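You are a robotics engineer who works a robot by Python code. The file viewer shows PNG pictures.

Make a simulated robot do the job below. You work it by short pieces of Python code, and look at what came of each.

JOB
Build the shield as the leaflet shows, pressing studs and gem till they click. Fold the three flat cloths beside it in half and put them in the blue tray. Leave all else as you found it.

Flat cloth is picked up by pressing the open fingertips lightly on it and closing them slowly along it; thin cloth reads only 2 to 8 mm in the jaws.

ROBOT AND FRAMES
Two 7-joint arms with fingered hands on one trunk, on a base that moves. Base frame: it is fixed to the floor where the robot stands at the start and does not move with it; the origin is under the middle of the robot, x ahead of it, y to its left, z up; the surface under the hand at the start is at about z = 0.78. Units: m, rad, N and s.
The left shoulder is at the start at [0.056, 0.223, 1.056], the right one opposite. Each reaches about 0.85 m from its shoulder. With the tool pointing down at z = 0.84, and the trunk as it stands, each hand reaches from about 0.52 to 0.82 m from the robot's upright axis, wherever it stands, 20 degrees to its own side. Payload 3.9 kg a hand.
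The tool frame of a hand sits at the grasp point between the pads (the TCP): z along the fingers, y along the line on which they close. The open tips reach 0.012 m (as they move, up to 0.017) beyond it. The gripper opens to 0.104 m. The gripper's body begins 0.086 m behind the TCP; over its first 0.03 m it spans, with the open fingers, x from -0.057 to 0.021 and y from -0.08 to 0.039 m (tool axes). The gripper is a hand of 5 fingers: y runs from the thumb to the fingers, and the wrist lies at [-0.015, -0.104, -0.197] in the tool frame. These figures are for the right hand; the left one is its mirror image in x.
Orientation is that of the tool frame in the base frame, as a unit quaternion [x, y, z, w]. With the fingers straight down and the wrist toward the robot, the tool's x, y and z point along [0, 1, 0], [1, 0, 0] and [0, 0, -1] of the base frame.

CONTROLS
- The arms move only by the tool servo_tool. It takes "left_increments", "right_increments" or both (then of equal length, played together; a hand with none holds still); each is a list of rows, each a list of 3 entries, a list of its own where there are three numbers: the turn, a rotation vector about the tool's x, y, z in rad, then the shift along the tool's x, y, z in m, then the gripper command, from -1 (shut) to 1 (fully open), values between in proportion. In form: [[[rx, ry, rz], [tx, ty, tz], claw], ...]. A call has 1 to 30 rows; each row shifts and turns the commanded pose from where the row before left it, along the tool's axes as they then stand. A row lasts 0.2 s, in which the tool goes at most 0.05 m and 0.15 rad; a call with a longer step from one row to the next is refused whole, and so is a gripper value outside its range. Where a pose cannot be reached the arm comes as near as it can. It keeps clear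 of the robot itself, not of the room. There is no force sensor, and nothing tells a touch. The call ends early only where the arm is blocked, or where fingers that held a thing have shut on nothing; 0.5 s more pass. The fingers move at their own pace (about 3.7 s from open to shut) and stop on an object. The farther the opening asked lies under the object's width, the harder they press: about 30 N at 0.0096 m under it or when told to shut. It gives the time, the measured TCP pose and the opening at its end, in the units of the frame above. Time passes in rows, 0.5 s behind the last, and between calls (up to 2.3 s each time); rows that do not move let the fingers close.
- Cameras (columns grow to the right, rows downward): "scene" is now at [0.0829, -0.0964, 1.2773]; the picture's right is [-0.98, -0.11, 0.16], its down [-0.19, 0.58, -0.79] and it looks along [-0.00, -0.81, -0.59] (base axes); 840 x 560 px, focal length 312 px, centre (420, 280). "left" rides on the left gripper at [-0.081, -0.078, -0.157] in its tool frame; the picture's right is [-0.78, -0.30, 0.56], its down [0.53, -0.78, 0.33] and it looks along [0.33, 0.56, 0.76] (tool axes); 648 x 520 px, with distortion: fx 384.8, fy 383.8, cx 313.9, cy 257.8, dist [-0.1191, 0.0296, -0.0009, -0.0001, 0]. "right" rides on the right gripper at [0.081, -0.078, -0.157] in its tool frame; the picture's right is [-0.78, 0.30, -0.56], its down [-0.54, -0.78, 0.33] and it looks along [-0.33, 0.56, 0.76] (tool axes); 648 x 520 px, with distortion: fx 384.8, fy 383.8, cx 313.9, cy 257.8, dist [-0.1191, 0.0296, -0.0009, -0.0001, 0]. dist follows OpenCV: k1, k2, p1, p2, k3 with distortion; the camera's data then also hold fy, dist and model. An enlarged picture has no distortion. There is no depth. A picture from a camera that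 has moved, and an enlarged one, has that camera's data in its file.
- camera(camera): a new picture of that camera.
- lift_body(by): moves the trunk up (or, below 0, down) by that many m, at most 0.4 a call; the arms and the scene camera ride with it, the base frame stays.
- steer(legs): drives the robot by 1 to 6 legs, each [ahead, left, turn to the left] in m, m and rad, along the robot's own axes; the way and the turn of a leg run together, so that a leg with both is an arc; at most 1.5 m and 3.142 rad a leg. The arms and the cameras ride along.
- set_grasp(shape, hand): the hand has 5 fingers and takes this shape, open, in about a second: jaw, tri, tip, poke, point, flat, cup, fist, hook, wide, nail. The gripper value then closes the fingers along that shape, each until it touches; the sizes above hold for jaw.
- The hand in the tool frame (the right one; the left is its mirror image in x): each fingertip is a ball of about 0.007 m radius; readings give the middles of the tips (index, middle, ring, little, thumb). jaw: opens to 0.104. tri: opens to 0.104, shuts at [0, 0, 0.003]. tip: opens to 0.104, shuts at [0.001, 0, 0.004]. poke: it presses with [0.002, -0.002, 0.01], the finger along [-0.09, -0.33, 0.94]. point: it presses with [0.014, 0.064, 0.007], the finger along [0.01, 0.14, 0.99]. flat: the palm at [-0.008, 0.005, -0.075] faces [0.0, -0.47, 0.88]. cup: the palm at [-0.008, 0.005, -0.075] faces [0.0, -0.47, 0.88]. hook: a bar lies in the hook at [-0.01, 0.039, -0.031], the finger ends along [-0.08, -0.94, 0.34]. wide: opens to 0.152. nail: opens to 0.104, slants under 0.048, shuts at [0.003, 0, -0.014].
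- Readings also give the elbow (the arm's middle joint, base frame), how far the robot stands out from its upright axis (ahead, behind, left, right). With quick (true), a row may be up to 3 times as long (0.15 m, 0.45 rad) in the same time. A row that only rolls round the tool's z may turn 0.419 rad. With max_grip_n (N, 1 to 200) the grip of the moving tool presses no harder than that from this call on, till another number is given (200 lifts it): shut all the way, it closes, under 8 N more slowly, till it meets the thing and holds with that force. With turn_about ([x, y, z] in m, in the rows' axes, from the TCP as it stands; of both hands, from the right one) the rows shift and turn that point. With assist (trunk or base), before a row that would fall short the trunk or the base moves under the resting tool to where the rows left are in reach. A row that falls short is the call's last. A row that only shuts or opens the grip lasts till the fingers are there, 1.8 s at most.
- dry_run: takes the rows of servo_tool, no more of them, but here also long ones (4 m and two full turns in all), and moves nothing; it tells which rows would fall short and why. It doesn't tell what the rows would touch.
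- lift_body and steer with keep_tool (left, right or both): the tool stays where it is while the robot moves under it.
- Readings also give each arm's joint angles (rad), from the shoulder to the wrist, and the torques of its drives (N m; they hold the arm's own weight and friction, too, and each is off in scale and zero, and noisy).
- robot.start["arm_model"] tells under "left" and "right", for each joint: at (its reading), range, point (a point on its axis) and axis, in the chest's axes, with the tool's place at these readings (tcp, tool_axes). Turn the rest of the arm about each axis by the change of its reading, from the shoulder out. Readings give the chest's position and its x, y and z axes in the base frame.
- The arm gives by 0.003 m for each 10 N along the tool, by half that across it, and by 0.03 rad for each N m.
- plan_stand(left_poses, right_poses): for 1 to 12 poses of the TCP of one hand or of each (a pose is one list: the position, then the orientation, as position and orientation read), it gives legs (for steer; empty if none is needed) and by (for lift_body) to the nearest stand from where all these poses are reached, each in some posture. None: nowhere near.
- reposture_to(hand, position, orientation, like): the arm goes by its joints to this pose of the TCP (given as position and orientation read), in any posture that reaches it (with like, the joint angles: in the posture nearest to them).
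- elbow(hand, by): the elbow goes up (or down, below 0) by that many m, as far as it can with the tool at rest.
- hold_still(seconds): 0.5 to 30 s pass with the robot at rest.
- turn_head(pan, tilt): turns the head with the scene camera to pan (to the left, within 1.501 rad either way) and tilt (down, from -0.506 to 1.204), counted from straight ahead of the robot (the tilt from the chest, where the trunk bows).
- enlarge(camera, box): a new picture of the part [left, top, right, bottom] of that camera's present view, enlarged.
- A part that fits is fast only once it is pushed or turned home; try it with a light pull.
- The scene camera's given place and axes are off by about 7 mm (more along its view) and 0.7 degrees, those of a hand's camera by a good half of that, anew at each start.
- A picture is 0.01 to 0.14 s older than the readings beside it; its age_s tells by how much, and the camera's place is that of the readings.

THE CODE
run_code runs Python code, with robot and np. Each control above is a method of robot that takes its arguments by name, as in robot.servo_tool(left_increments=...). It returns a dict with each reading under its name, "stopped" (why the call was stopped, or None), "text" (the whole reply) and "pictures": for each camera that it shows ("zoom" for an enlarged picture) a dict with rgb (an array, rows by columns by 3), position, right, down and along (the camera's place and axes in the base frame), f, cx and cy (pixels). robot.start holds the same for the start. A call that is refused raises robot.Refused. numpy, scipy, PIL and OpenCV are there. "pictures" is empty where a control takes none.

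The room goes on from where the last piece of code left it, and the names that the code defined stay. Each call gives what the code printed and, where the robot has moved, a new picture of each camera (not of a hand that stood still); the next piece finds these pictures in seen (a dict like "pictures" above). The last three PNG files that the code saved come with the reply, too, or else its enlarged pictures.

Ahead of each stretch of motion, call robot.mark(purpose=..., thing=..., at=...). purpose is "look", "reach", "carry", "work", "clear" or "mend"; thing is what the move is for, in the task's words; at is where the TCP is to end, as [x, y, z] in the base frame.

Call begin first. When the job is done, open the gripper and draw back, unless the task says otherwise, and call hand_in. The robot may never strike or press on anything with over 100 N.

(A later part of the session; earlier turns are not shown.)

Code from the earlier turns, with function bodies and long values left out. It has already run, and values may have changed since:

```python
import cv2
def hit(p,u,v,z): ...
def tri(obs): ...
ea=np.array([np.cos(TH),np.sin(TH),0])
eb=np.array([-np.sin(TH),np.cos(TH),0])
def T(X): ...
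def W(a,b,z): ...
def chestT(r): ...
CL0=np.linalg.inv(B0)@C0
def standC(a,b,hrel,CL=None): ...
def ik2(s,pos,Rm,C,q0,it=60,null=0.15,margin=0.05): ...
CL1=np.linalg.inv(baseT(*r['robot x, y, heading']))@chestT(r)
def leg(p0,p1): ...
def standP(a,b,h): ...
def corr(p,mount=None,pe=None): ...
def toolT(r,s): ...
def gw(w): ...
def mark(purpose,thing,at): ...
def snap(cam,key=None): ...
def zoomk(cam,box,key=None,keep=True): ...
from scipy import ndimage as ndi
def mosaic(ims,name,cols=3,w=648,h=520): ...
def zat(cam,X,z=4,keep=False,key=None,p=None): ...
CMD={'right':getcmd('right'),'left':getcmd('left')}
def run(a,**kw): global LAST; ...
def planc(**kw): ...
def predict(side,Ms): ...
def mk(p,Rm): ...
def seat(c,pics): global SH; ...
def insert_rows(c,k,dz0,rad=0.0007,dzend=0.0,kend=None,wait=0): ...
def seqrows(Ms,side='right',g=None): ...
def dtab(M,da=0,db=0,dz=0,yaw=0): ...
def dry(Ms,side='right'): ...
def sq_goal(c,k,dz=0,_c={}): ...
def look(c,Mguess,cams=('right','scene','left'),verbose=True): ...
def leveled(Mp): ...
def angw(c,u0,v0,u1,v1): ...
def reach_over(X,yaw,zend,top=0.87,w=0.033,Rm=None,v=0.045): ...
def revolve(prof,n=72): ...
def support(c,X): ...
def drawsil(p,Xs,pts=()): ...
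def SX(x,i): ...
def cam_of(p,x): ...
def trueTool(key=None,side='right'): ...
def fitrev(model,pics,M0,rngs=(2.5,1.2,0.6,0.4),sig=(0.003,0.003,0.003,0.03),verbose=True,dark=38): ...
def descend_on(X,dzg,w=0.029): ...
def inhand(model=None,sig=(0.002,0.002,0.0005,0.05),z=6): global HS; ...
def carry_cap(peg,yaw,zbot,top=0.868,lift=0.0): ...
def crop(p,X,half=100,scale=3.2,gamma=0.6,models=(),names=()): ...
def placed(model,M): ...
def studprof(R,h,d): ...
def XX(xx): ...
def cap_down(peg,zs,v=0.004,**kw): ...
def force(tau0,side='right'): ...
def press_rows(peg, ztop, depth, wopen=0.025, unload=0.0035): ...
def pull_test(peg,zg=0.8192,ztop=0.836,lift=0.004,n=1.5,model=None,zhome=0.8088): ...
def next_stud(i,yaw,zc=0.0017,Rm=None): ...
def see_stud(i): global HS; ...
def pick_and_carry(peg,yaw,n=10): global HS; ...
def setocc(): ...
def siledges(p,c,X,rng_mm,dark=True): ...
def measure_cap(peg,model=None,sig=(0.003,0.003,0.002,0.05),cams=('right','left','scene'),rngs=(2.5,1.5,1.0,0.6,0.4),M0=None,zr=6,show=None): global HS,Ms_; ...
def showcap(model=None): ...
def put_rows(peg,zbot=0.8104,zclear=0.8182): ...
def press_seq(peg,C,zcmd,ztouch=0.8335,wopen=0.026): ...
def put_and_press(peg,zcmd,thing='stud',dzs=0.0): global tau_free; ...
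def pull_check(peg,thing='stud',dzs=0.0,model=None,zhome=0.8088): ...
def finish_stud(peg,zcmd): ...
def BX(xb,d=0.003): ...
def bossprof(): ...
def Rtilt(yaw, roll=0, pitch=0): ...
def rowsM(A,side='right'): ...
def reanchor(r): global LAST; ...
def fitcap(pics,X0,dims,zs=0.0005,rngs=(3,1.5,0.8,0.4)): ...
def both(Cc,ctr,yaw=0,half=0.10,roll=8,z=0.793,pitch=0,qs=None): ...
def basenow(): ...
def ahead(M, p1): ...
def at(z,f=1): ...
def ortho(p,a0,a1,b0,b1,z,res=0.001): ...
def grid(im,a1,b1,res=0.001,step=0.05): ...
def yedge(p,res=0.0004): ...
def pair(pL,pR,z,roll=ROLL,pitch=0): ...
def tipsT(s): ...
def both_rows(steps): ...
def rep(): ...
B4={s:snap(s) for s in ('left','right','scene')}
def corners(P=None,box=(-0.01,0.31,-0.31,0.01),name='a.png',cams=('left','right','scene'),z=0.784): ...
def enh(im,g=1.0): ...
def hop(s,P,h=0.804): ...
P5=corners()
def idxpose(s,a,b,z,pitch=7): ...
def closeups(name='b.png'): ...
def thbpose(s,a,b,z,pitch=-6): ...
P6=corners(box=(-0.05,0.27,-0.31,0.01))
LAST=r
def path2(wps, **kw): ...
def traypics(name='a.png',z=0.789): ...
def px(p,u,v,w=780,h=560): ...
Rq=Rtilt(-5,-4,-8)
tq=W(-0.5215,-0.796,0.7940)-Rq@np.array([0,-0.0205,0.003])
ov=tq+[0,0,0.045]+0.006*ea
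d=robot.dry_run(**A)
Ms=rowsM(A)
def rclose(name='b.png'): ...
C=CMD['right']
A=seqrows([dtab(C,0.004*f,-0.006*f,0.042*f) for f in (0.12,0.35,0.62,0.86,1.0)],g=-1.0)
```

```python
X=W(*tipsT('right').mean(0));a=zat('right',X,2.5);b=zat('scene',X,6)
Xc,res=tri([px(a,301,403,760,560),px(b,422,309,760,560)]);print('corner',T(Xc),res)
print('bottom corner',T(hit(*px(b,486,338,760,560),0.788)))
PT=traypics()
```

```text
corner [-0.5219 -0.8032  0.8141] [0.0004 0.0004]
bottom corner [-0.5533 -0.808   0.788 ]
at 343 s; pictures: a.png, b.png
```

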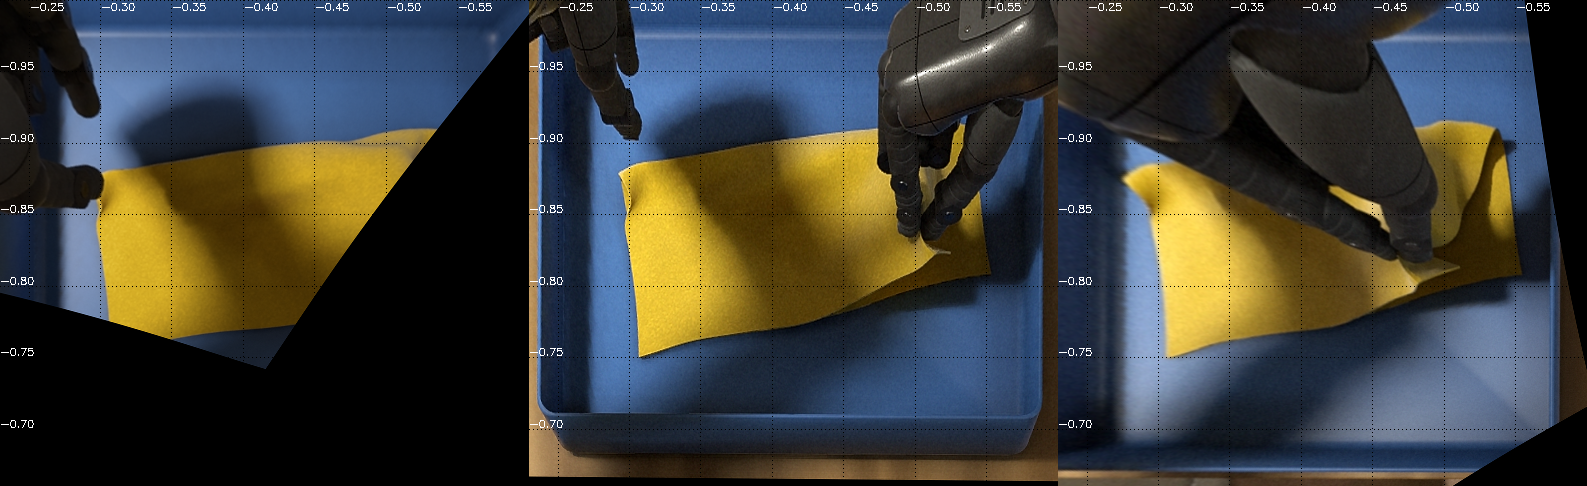

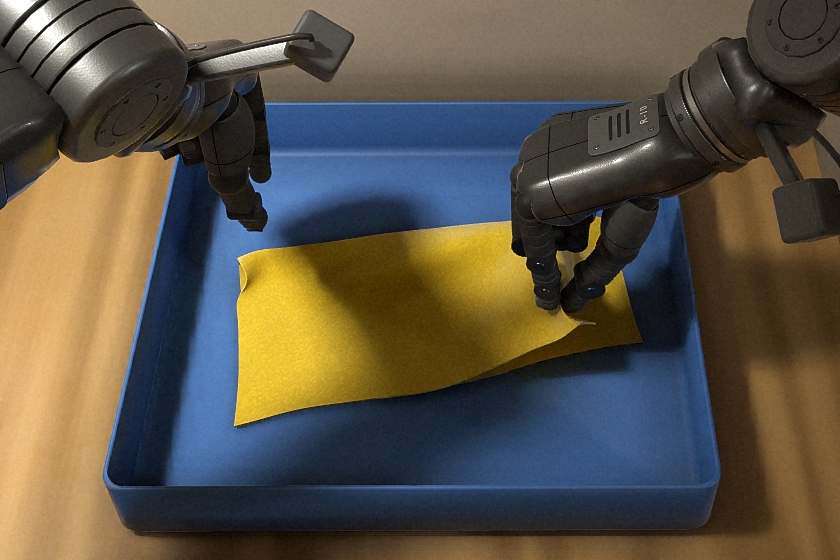

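```python
C=CMD['right'];Rq2=Rtilt(-5,-4,14);pin=W(*tipsT('right').mean(0));loc=C[:3,:3].T@(pin-C[:3,3])
mid=mk(W(-0.503,-0.805,0.828)-Rtilt(-5,-4,8)@loc,Rtilt(-5,-4,8));end=mk(W(-0.508,-0.807,0.804)-Rq2@loc,Rq2)
A=planc(right=[(mid[:3,3],mid[:3,:3]),(end[:3,3],Rq2)],blend=0.01,v=0.02,vend=0.004);print(len(A['right_increments']))
A['right_increments']+=[[[0,0,0],[0,0,0],gw(0.022)]]
mark('mend','yellow cloth',end[:3,3]);r=run(A)
C=CMD['right'];r=run(seqrows([dtab(C,0,0,z) for z in (0.008,0.025,0.042,0.052)]));PT=traypics()
```

```text
8
t 346.2 stopped None
right T [-0.5036 -0.8081  0.8073] yaw -4.19 z [-0.2295  0.089 ] w 0.0237 q [1.103, 0.14, -1.136, 0.757, 1.372, -1.276, -1.0] tau [19.62, 0.02, 3.93, 3.38, 0.4, 0.16, 0.0] elb [-0.702  -0.5669  1.07  ]
  meas-cmd mm [-0.46  0.28  0.36] [-0.09 -0.33  0.29]
t 347.5 stopped None
right T [-0.5033 -0.8089  0.8592] yaw -4.36 z [-0.2293  0.0893] w 0.0243 q [1.171, 0.194, -1.154, 0.887, 1.41, -1.344, -0.901] tau [20.28, -0.31, 4.5, 2.51, 0.37, 0.15, -0.04] elb [-0.72   -0.5731  1.091 ]
  meas-cmd mm [-0.07 -0.54  0.26] [-0.11 -0.32  0.14]
at 347 s; pictures: scene, right, a.png, b.png
```

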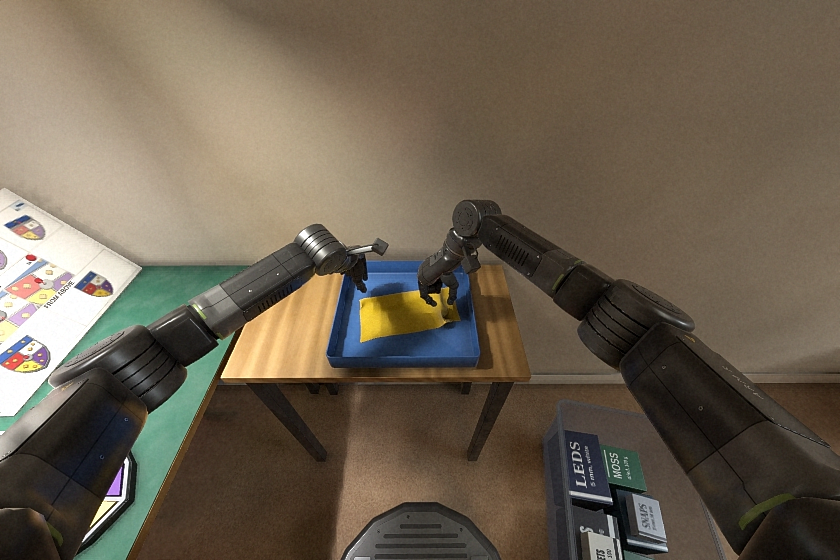

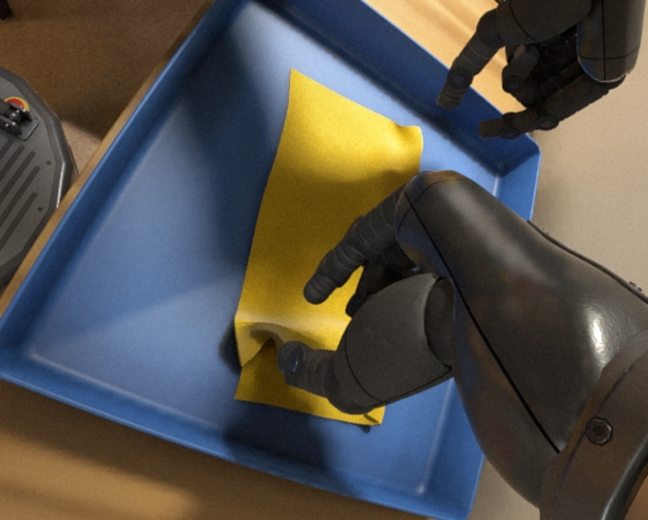

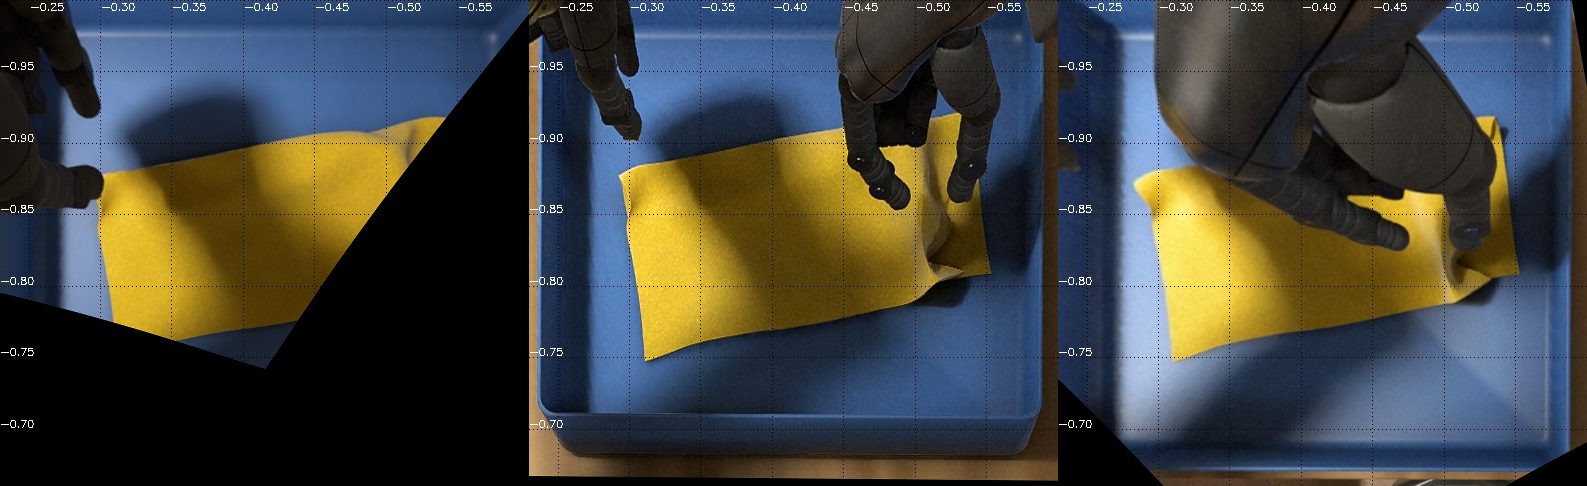

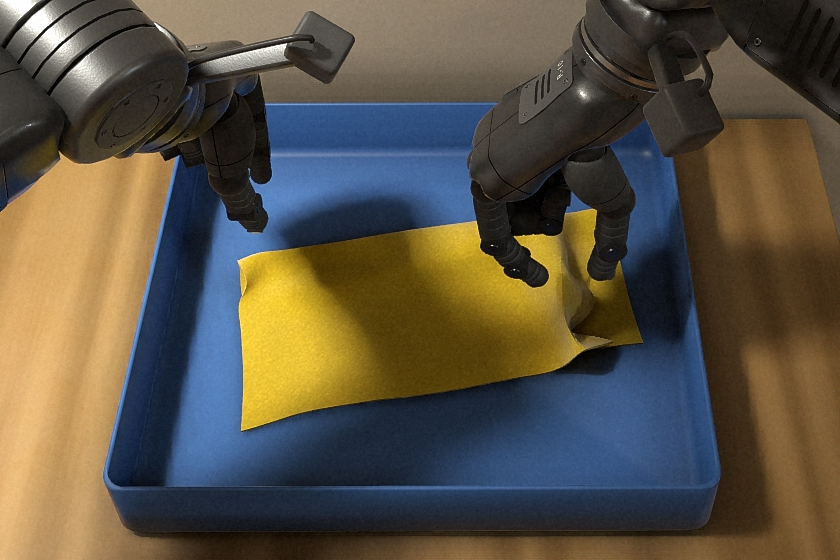

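```python
X=W(-0.515,-0.82,0.797);a=zat('right',X,4);b=zat('scene',X,6);c_=zoomk('left',[520,110,648,212.7],keep=False)
mosaic([enh(p['rgb'],0.7) for p in (a,b)],'b.png',2,760,560)
```

```text
at 347 s; pictures: b.png
```

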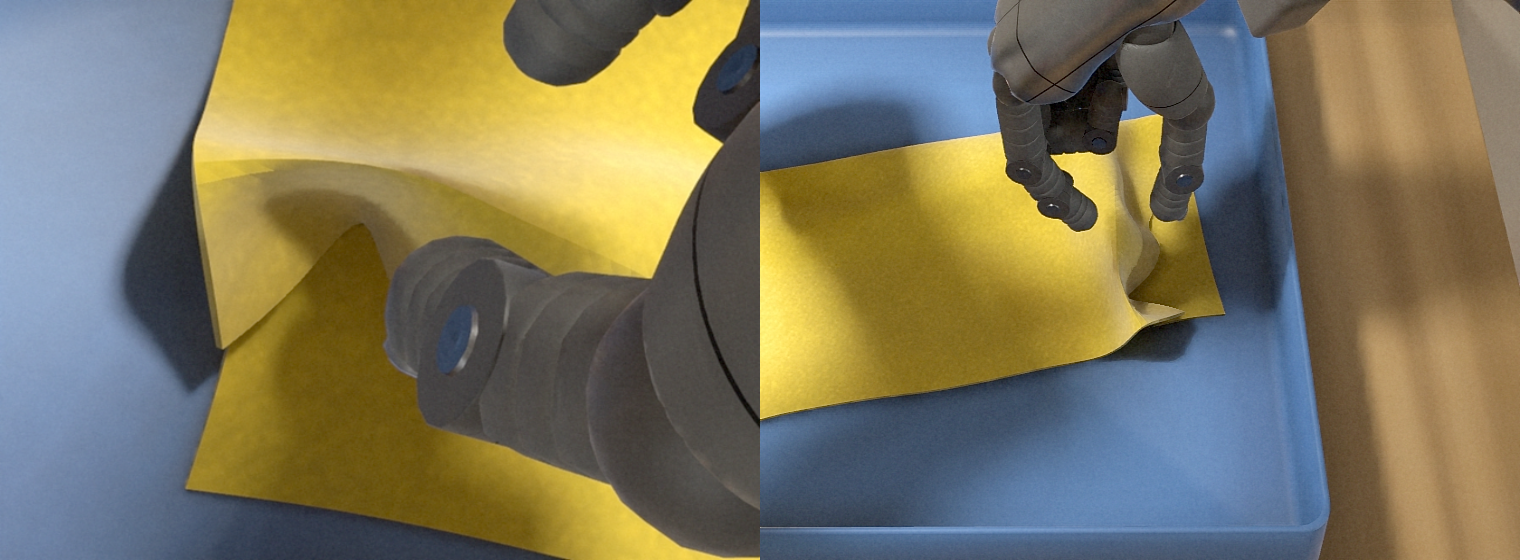

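```python
qL=np.array([0.66,0.93,-1.1,1.8,0.5,-0.9,1.08]);qR=np.array([0.69,0.22,-1.15,1.59,0.16,-1.29,1.2])
print(CL0[:3,3],CL1[:3,3],CL0[:3,2],CL1[:3,2])
def ev(st,CL,pl,pr,rl,rr,zs=(0.79,0.97)):
    Cc=standC(*st,CL);o=[]
    d=np.array(pl)-np.array(pr);yaw=np.degrees(np.arctan2(d[1],d[0]))-90
    for z in zs:
        for s,p,ro,q0 in (('left',pl,rl,qL),('right',pr,rr,qR)):
            q,e,m,P=ik2(s,W(*p,z),Rtilt(yaw,ro,1),Cc,q0);o.append('%s %.2f q4 %.2f e%.3f ez%.2f'%(s[0],m,q[3],e,P[3][2]))
    return ' | '.join(o)
for nm,pl,pr,rl,rr,sts in (('pink',(0.452,-0.04),(0.439,-0.27),0,-6,((-0.28,-0.24,2),(-0.25,-0.27,5),(-0.22,-0.30,8))),('white',(0.455,-0.325),(0.455,-0.55),15,15,((-0.28,-0.38,-3),(-0.25,-0.36,-4),(-0.22,-0.34,-6)))):
    for st in sts:
        for k,CL in (('low',CL0),('high',CL1)): print(nm,st,k,ev(st,CL,pl,pr,rl,rr))
print('tray low',ev((-0.43,-0.26,-90),CL0,(-0.30,-0.75),(-0.53,-0.75),4,-4,(0.92,0.97)));print(ev((-0.43,-0.26,-90),CL0,(-0.30,-0.88),(-0.53,-0.88),4,-4,(0.80,0.92)))
mosaic([P5['left']['rgb'],B4['scene']['rgb']],'a.png',2,840,560)
```

```text
[ 0.0183 -0.0055  1.0617] [-0.0239 -0.0064  1.2157] [ 0.1602 -0.0014  0.9871] [ 0.0153 -0.0022  0.9999]
pink (-0.28, -0.24, 2) low l 0.74 q4 0.88 e0.000 ez0.97 | r 0.54 q4 0.95 e0.000 ez0.95 | l 0.67 q4 0.82 e0.000 ez1.07 | r 0.51 q4 0.90 e0.000 ez1.05
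pink (-0.28, -0.24, 2) high l 0.05 q4 0.08 e0.047 ez1.09 | r 0.36 q4 0.39 e0.034 ez1.09 | l 0.34 q4 0.37 e0.000 ez1.17 | r 0.39 q4 0.55 e0.000 ez1.15
pink (-0.25, -0.27, 5) low l 0.80 q4 1.02 e0.000 ez0.96 | r 0.61 q4 1.17 e0.000 ez0.93 | l 0.65 q4 0.97 e0.000 ez1.06 | r 0.46 q4 1.12 e0.000 ez1.04
pink (-0.25, -0.27, 5) high l 0.05 q4 0.08 e0.025 ez1.09 | r 0.31 q4 0.35 e0.000 ez1.08 | l 0.63 q4 0.66 e0.000 ez1.16 | r 0.52 q4 0.89 e0.000 ez1.13
pink (-0.22, -0.3, 8) low l 0.85 q4 1.13 e0.000 ez0.96 | r 0.58 q4 1.34 e0.000 ez0.92 | l 0.64 q4 1.08 e0.000 ez1.06 | r 0.38 q4 1.30 e0.000 ez1.04
pink (-0.22, -0.3, 8) high l 0.09 q4 0.13 e0.001 ez1.10 | r 0.47 q4 0.75 e0.000 ez1.05 | l 0.73 q4 0.83 e0.000 ez1.15 | r 0.59 q4 1.10 e0.000 ez1.11
white (-0.28, -0.38, -3) low l 0.68 q4 0.95 e0.000 ez0.95 | r 0.52 q4 0.76 e0.000 ez0.97 | l 0.67 q4 0.91 e0.000 ez1.05 | r 0.49 q4 0.69 e0.000 ez1.07
white (-0.28, -0.38, -3) high l 0.07 q4 0.10 e0.035 ez1.09 | r 0.36 q4 0.39 e0.051 ez1.09 | l 0.50 q4 0.54 e0.000 ez1.15 | r 0.05 q4 0.08 e0.048 ez1.20
white (-0.25, -0.36, -4) low l 0.74 q4 1.15 e0.000 ez0.94 | r 0.63 q4 1.00 e0.000 ez0.96 | l 0.65 q4 1.13 e0.000 ez1.05 | r 0.49 q4 0.96 e0.000 ez1.06
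white (-0.25, -0.36, -4) high l 0.09 q4 0.13 e0.000 ez1.09 | r 0.36 q4 0.39 e0.024 ez1.09 | l 0.64 q4 0.87 e0.000 ez1.13 | r 0.49 q4 0.64 e0.000 ez1.15
white (-0.22, -0.34, -6) low l 0.81 q4 1.35 e0.000 ez0.93 | r 0.66 q4 1.17 e0.000 ez0.95 | l 0.59 q4 1.32 e0.000 ez1.04 | r 0.45 q4 1.13 e0.000 ez1.06
white (-0.22, -0.34, -6) high l 0.59 q4 0.74 e0.000 ez1.05 | r 0.30 q4 0.34 e0.000 ez1.08 | l 0.73 q4 1.11 e0.000 ez1.12 | r 0.59 q4 0.89 e0.000 ez1.14
tray low l 0.39 q4 2.12 e0.000 ez1.04 | r 0.37 q4 2.09 e0.000 ez1.04 | l 0.42 q4 2.07 e0.000 ez1.09 | r 0.38 q4 2.05 e0.000 ez1.09
l 0.68 q4 1.59 e0.000 ez0.94 | r 0.59 q4 1.57 e0.000 ez0.92 | l 0.54 q4 1.59 e0.000 ez1.02 | r 0.45 q4 1.56 e0.000 ez1.00
at 347 s; pictures: a.png
```

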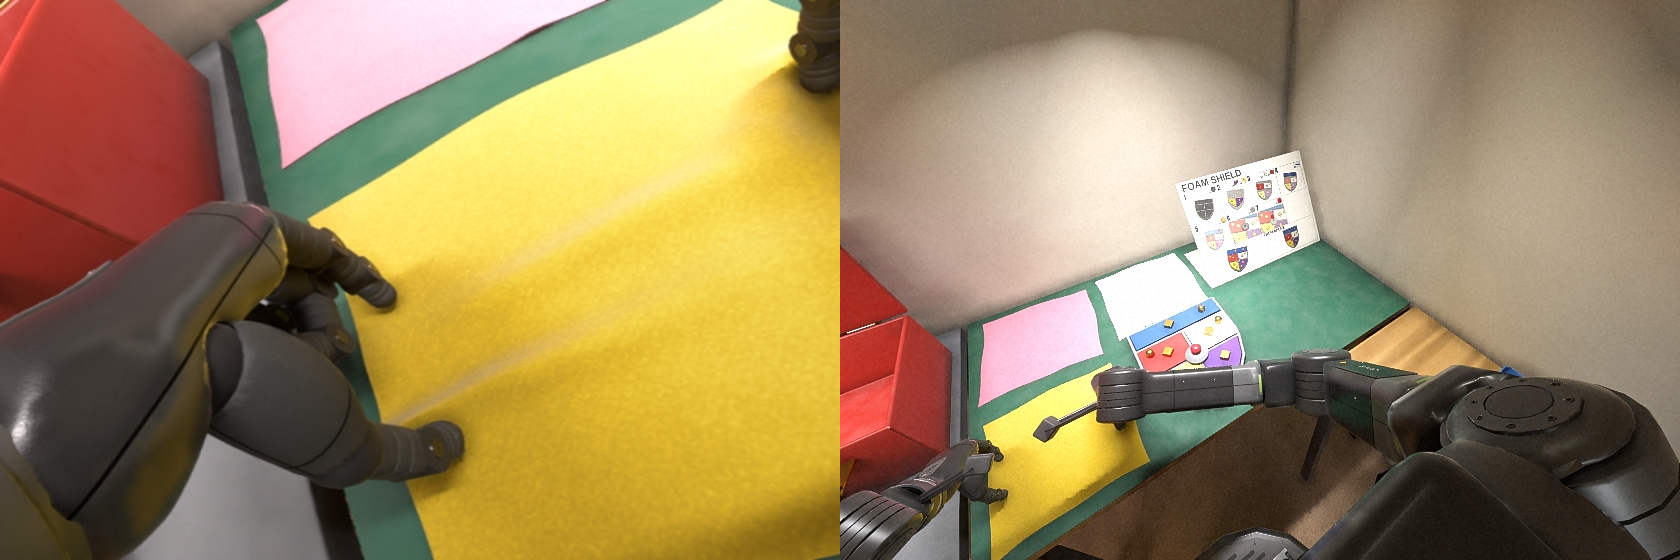

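```python
cl,cs=corr(P6['left']),corr(P6['scene'])
mosaic([cv2.resize(P6['left']['rgb'][:300,:300],None,fx=2,fy=2),cv2.resize(P6['scene']['rgb'][230:530,:300],None,fx=2,fy=2)],'a.png',2,600,600)
X,res=tri([(cl,66,152),(cs,42,428)]);print('top front right',T(X),res)
X,res=tri([(cl,82,5),(cs,66,316)]);print('top back right',T(X),res)
print(T(hit(cs,108,457,0.783)),T(hit(cs,110,352,0.783)))
```

```text
top front right [0.255  0.0416 0.9162] [0.0008 0.0008]
top back right [0.5357 0.0508 0.9108] [0.0115 0.0115]
[0.2462 0.0313 0.783 ] [0.5253 0.0322 0.783 ]
at 347 s; pictures: a.png
```

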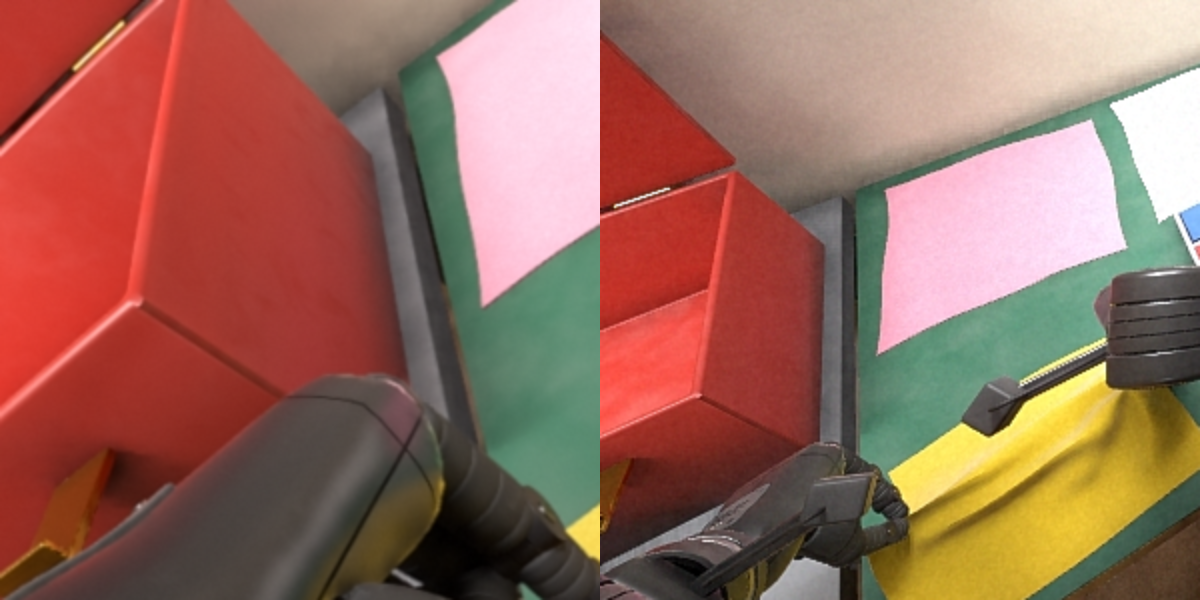

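```python
RL,RR=2,-5
pL=(W(-0.45+0.17,-0.80,0.93),Rtilt(-90,RL,1));pR=(W(-0.45-0.055,-0.80,0.93),Rtilt(-90,RR,1))
def upfirst(s,P,h): 
    C=CMD[s];u=C[:3,3].copy();u[2]=max(h,u[2]+0.001);return [(u,C[:3,:3]),P]
A=planc(left=upfirst('left',pL,0.885),right=upfirst('right',pR,0.885),gl=gw(0.040),gr=gw(0.040),blend=0.03,v=0.045)
print(len(A['left_increments']));d=robot.dry_run(**A);assert 'every row' in d['text']
mark('clear','yellow cloth',pR[0]);r=run(A);PT=traypics()
```

```text
15
t 350.8 stopped None
left T [-0.2808 -0.8004  0.9305] yaw -89.86 z [-0.0372  0.0159] w 0.0399 q [1.045, 0.703, -1.107, 1.758, 0.698, -1.326, 0.965] tau [11.45, 1.27, 4.69, 1.89, -0.38, 0.46, -0.2] elb [-0.0299 -0.5028  1.0899]
right T [-0.5048 -0.8002  0.9305] yaw -90.05 z [0.0896 0.0214] w 0.0405 q [1.028, 0.403, -1.084, 1.662, 0.565, -1.442, 1.058] tau [16.92, 0.4, 5.86, 3.11, -0.69, 0.4, 0.05] elb [-0.7873 -0.5387  1.061 ]
  meas-cmd mm [-0.81 -0.45  0.5 ] [-0.04  0.15  0.16]
  meas-cmd mm [ 0.16 -0.22  0.5 ] [ 0.18 -0.21 -0.09]
at 351 s; pictures: scene, right, left, a.png, b.png
```

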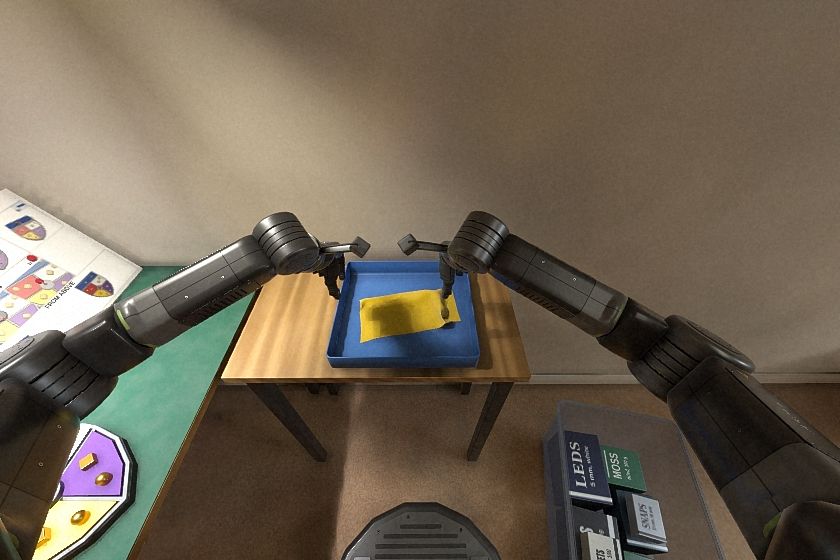

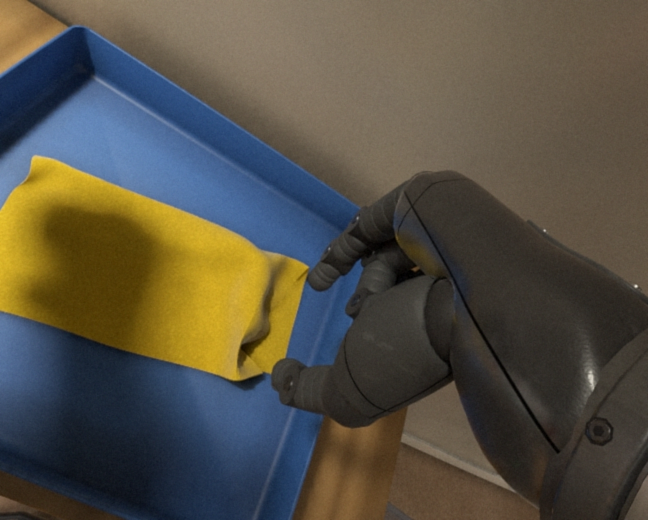

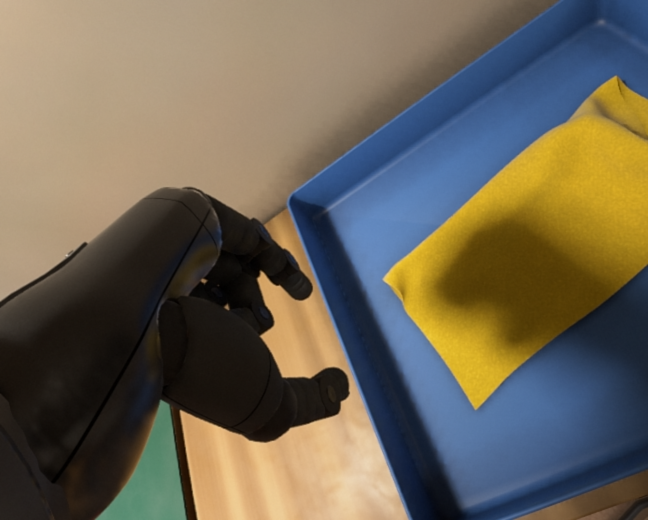

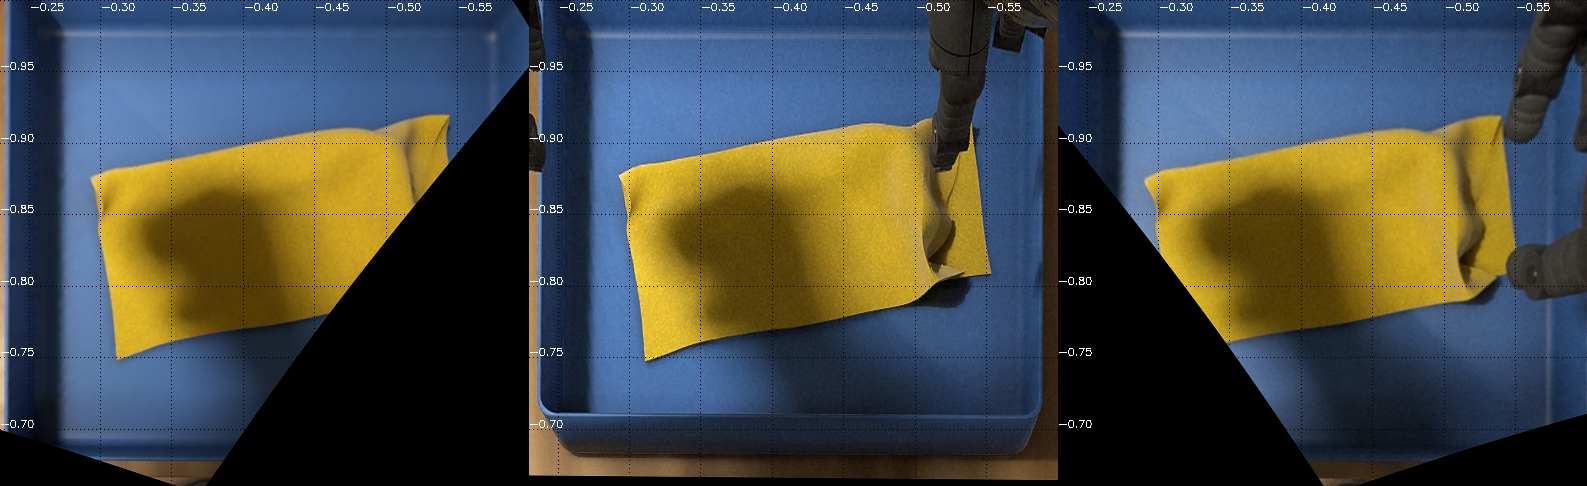

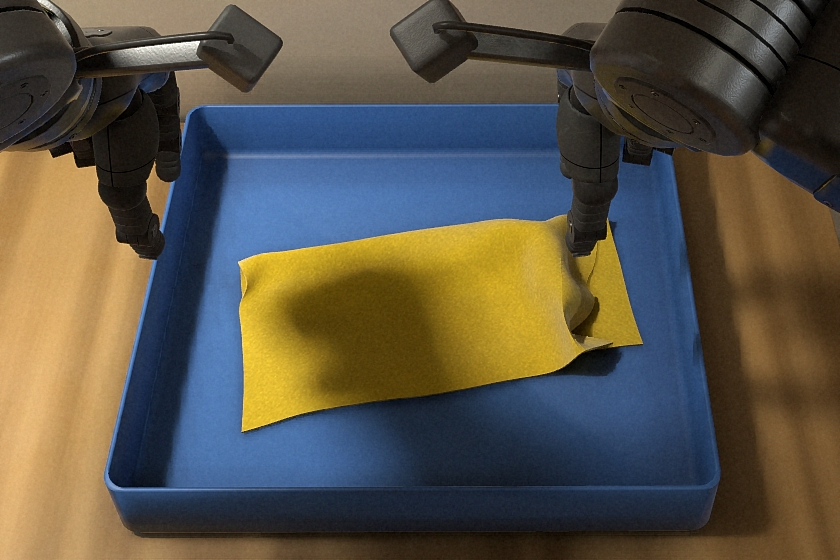

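```python
print(ev((-0.25,-0.28,2),CL0,(0.452,-0.04),(0.439,-0.27),RL,RR))
mark('reach','pink cloth',W(0.439,-0.27,0.792))
p1=standP(-0.25,-0.28,2)
r=robot.steer(legs=[leg(basenow(),p1)]);reanchor(r);assert not r['stopped']
r=robot.lift_body(by=-0.15,keep_tool='both');reanchor(r);print(r['text'][-300:]);print(T(r['left_elbow']),T(r['right_elbow']))
```

```text
l 0.91 q4 1.09 e0.000 ez0.96 | r 0.50 q4 1.05 e0.000 ez0.94 | l 0.64 q4 1.04 e0.000 ez1.06 | r 0.49 q4 1.01 e0.000 ez1.06
base [-0.2455 -0.2748] h 2.3 stopped None chest z 1.2162
left [ 0.2852 -0.0849  0.9306] meas-cmd [ 0.3 -0.5  0.3]
right [ 0.2945 -0.3091  0.9305] meas-cmd [-0.4 -0.8 -0.6]
base [-0.2455 -0.2748] h 2.3 stopped None chest z 1.0632
left [ 0.2848 -0.0846  0.9312] meas-cmd [-0.1 -0.2  0.9]
right [ 0.2942 -0.3084  0.9313] meas-cmd [-0.6 -0.   0.2]
, 0.965]
trunk travel left (down, up): [-0.18, 0.211]
robot x, y, heading: [-0.0622, -0.4471, -0.3]
stands out: [0.59, 0.42, 0.5, 0.4]
chest position: [-0.0483, -0.4536, 1.0632]
chest axes: [[0.943, -0.2919, -0.1598], [0.2956, 0.9553, -0.0006], [0.1529, -0.0467, 0.9871]]
head pan, tilt: [0.0, 0.799]
[0.0384 0.1612 0.991 ] [ 0.1172 -0.5886  0.965 ]
at 358 s; pictures: scene, right, left
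```

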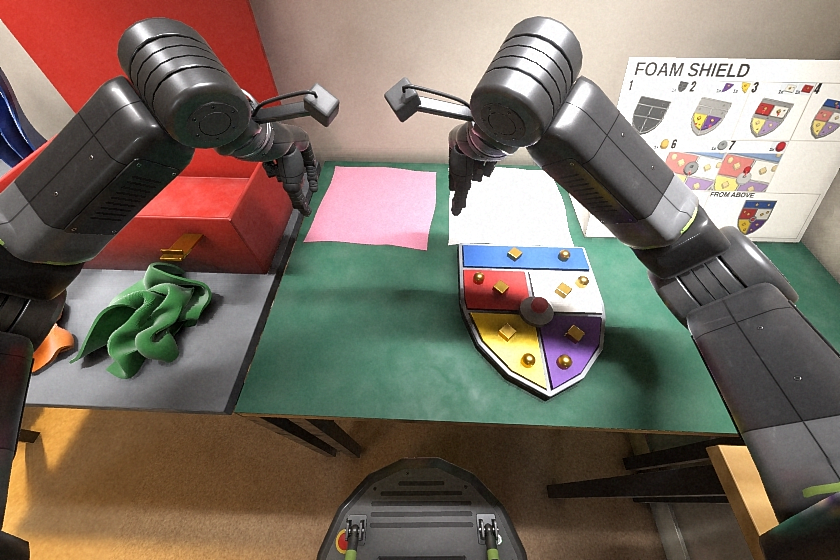

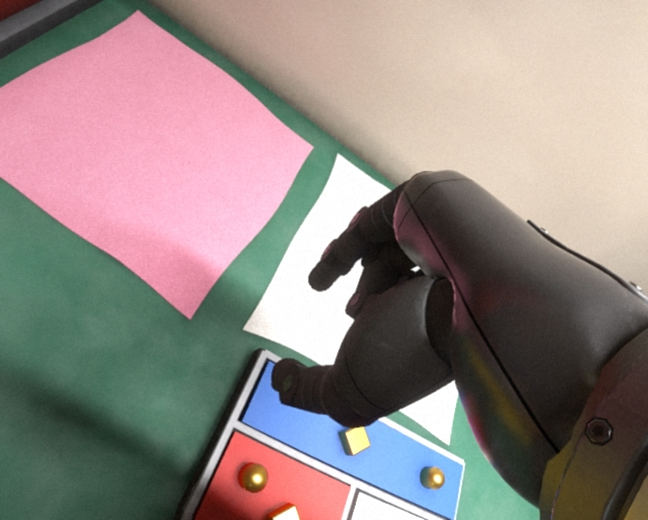

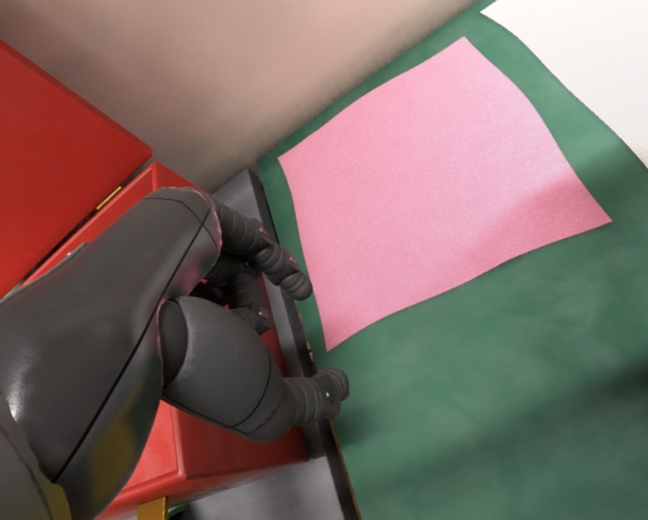

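```python
P={s:snap(s) for s in ('left','right')};P['scene']=zoomk('scene',[280,140,460,260],keep=False)
box=(0.29,0.61,-0.31,0.01);res=0.0006
ims=[grid(ortho(P[s],*box,0.7838,res),box[1],box[3],res) for s in ('left','right','scene')];mosaic(ims,'a.png',3,ims[0].shape[1],ims[0].shape[0])
def outline(p,box,col,res=0.0005):
    im=ortho(p,*box,0.7838,res).astype(float);m=col(im);m=ndi.binary_opening(m,iterations=2);lab,n=ndi.label(m);m=ndi.binary_fill_holes(lab==lab[m.shape[0]//2,m.shape[1]//2])
    def near_far(b):
        c=m[:,int(round((box[3]-b)/res))];i=np.where(c)[0];return box[1]-i.max()*res,box[1]-i.min()*res
    def left_right(a):
        c=m[int(round((box[1]-a)/res))];i=np.where(c)[0];return box[3]-i.min()*res,box[3]-i.max()*res
    return near_far,left_right
pinkc=lambda im:im[...,0]>im[...,1]*1.05
for s in ('left','right','scene'):
    nf,lr=outline(P[s],box,pinkc);print(s,[np.round(nf(b),4) for b in (-0.042,-0.06,-0.15,-0.25,-0.264)],[np.round(lr(a),4) for a in (0.42,0.445,0.47)])
a=zoomk('scene',[400,230,670,410],keep=False);b=zoomk('scene',[690,175,830,268.3],keep=False);mosaic([a['rgb'],b['rgb']],'b.png',2,840,560)
```

```text
left [array([0.328, 0.58 ]), array([0.33  , 0.5785]), array([0.324 , 0.5805]), array([0.3145, 0.5655]), array([0.312, 0.565])] [array([ 0.01  , -0.2795]), array([ 0.009, -0.283]), array([ 0.01 , -0.284])]
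right [array([0.377, 0.58 ]), array([0.3565, 0.579 ]), array([0.3245, 0.5805]), array([0.3145, 0.5655]), array([0.312, 0.565])] [array([-0.025, -0.279]), array([-0.0265, -0.282 ]), array([-0.0295, -0.2835])]
scene [array([0.328, 0.579]), array([0.3295, 0.5775]), array([0.3245, 0.579 ]), array([0.3145, 0.565 ]), array([0.3125, 0.5645])] [array([-0.0275, -0.281 ]), array([-0.0295, -0.2845]), array([-0.0325, -0.2855])]
at 358 s; pictures: a.png, b.png
```

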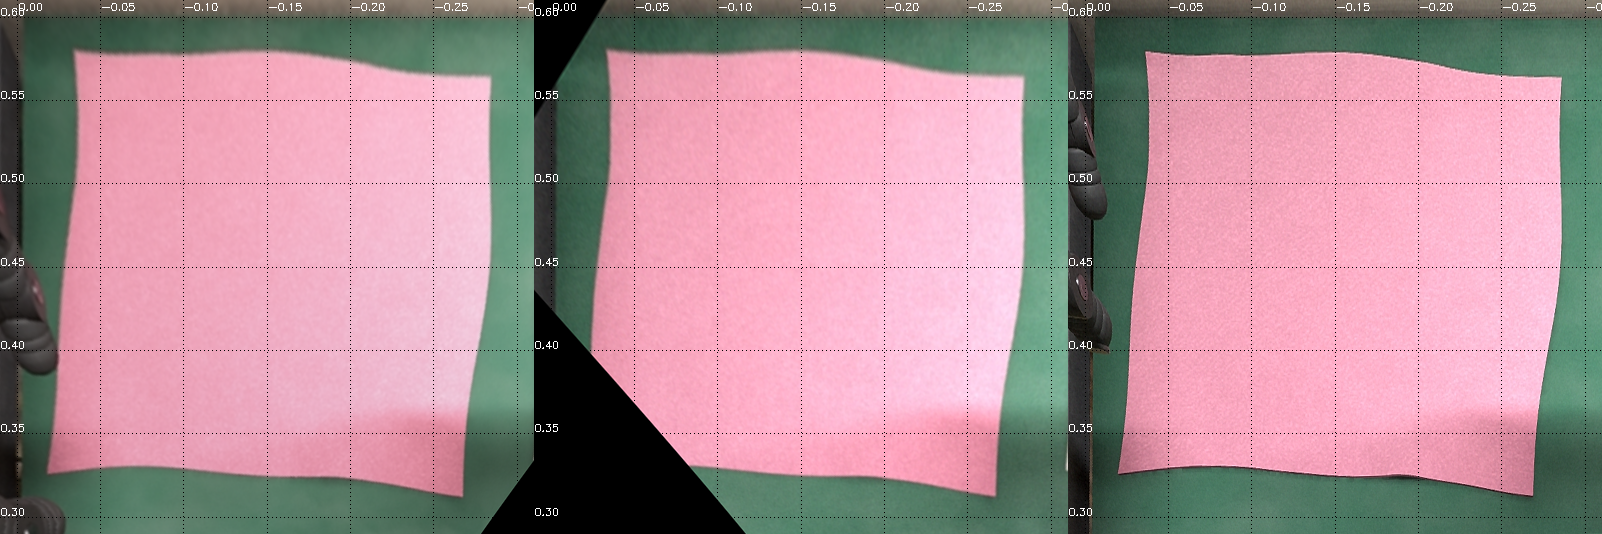

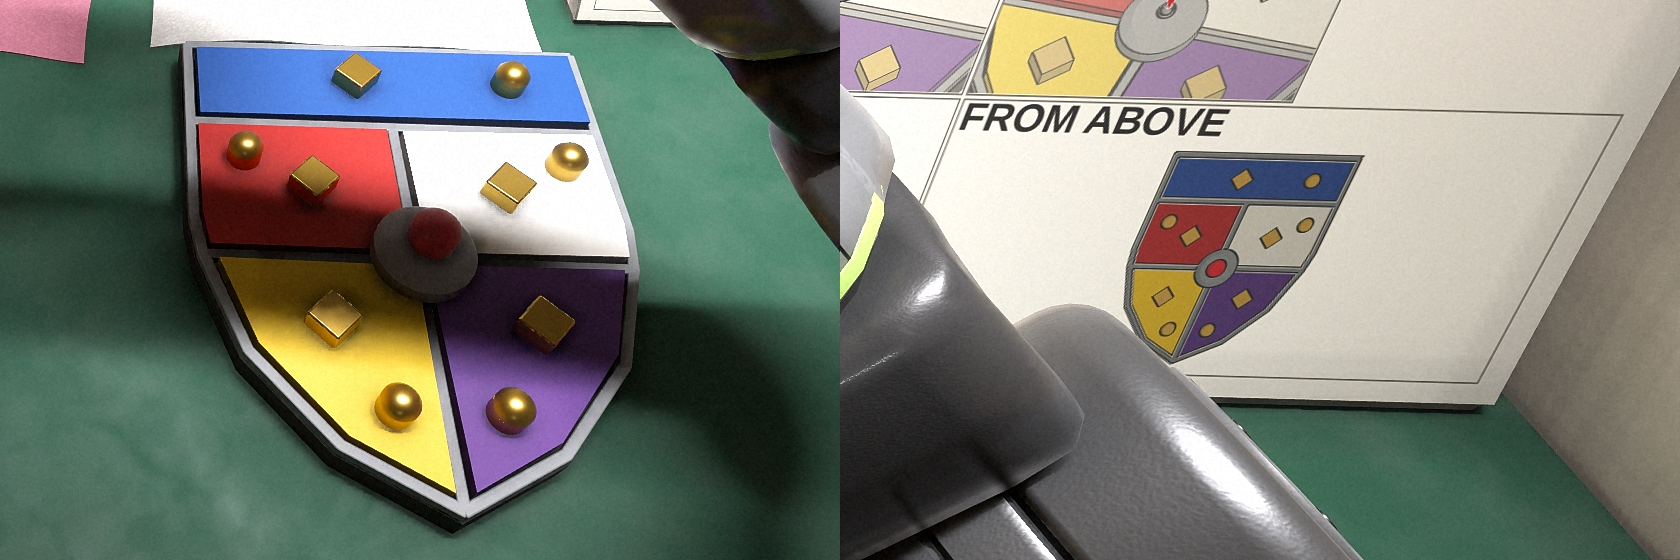

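```python
def pair2(pL,pR,z,rl,rr,pitch=1.0):
    d=np.array(pL)-np.array(pR);yaw=np.degrees(np.arctan2(d[1],d[0]))-90
    return (W(*pL,z),Rtilt(yaw,rl,pitch)),(W(*pR,z),Rtilt(yaw,rr,pitch))
def boxdist(X,lo,hi): return np.linalg.norm(np.maximum(0,np.maximum(np.array(lo)-X,X-np.array(hi))))
def armroom(s,Ms,lo,hi):
    q=np.array(LAST[s+'_joint angles']);C=chestT(LAST);out=[]
    for M in Ms:
        q,e,m,P=ik2(s,M[:3,3],M[:3,:3],C,q,null=0.05);E,Wr=T(P[3]),T(P[5])
        out.append(min(boxdist(E+(Wr-E)*t,lo,hi) for t in np.linspace(0,1,21)))
    print(s,'forearm axis to box',np.round(out,3),'elbow',E.round(3),'wrist',Wr.round(3),'margin %.2f'%m)
kL,kR=(0.453,-0.041),(0.439,-0.266)
L1,R1=pair2(kL,kR,0.800,RL,RR);L0,R0=pair2(kL,kR,0.85,RL,RR)
A=planc(left=[(L0[0]-0.012*eb,L0[1]),L1],right=[R0,R1],blend=0.04,vend=0.006,v=0.04)
d=robot.dry_run(**A);print(len(A['left_increments']),d['text'][:50])
armroom('left',rowsM(A,'left'),(0.25,0.04,0.7),(0.54,0.46,0.92));armroom('right',rowsM(A,'right'),(0.03,-0.57,0.7),(0.32,-0.32,0.845))
```

```text
9 every row is in reach
left fingertips at the last 
left forearm axis to box [0.196 0.183 0.163 0.145 0.128 0.111 0.092 0.079 0.074] elbow [0.077 0.111 0.987] wrist [ 0.354 -0.013  0.998] margin 0.93
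right forearm axis to box [0.155 0.173 0.181 0.183 0.182 0.176 0.165 0.157 0.152] elbow [ 0.139 -0.522  1.   ] wrist [ 0.336 -0.292  0.997] margin 0.58
at 358 s; pictures: scene
```

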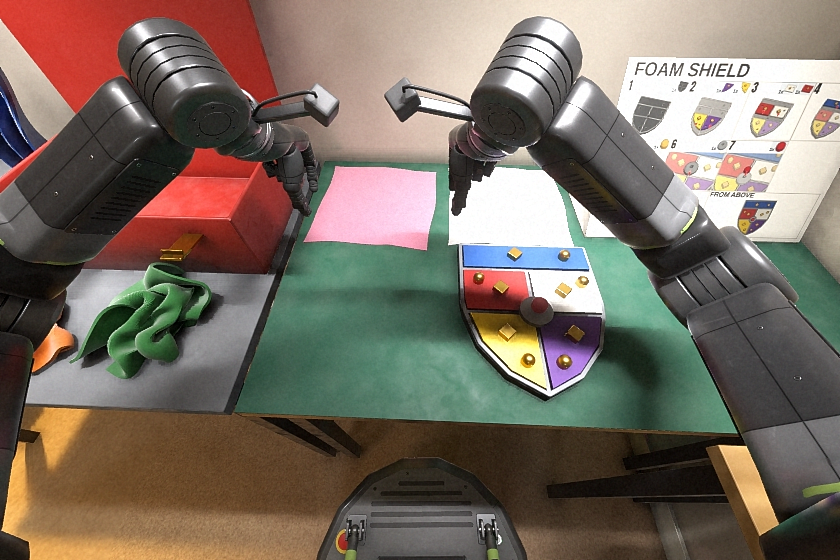

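```python
mark('reach','pink cloth',R1[0]-[0,0,0.008]);r=run(A);assert not r['stopped']
TF={s:np.array(r[s+'_joint torques']) for s in ('left','right')};OFF={s:T(toolT(r,s)[:3,3])-T(CMD[s][:3,3]) for s in TF}
rep();PB=(0.29,0.61,-0.31,0.01);P0=corners(box=PB)
```

```text
t 360.4 stopped None
left T [ 0.4533 -0.0409  0.7998] yaw -3.52 z [-0.0201 -0.0399] w 0.0402 q [1.339, 0.483, -0.97, 1.108, 0.869, -1.157, 0.408] tau [13.38, 0.16, 3.46, 2.69, -0.25, 0.77, -0.08] elb [0.0719 0.0965 0.954 ]
right T [ 0.4386 -0.2666  0.799 ] yaw -3.39 z [-0.0134  0.0851] w 0.0405 q [1.346, 0.113, -1.037, 1.093, 0.545, -1.337, 0.944] tau [20.0, -0.97, 4.48, 3.12, -0.6, 0.58, 0.01] elb [ 0.1239 -0.5056  0.944 ]
  meas-cmd mm [ 0.27  0.05 -0.2 ] [-0.32  0.15  0.06]
  meas-cmd mm [-0.36 -0.57 -1.  ] [-0.13  0.12  0.13]
left F [0. 0. 0.] w 0.0402 [0.0002, 0.0272, 0.0042] [-0.0003, -0.0283, 0.003] [[0.4803, -0.0426, 0.7951], [0.4249, -0.0396, 0.7973]]
right F [0. 0. 0.] w 0.0405 [0.0003, 0.0263, 0.0044] [0.0006, -0.0277, 0.0032] [[0.4649, -0.2675, 0.7942], [0.411, -0.2641, 0.7964]]
at 360 s; pictures: scene, right, left, a.png
```

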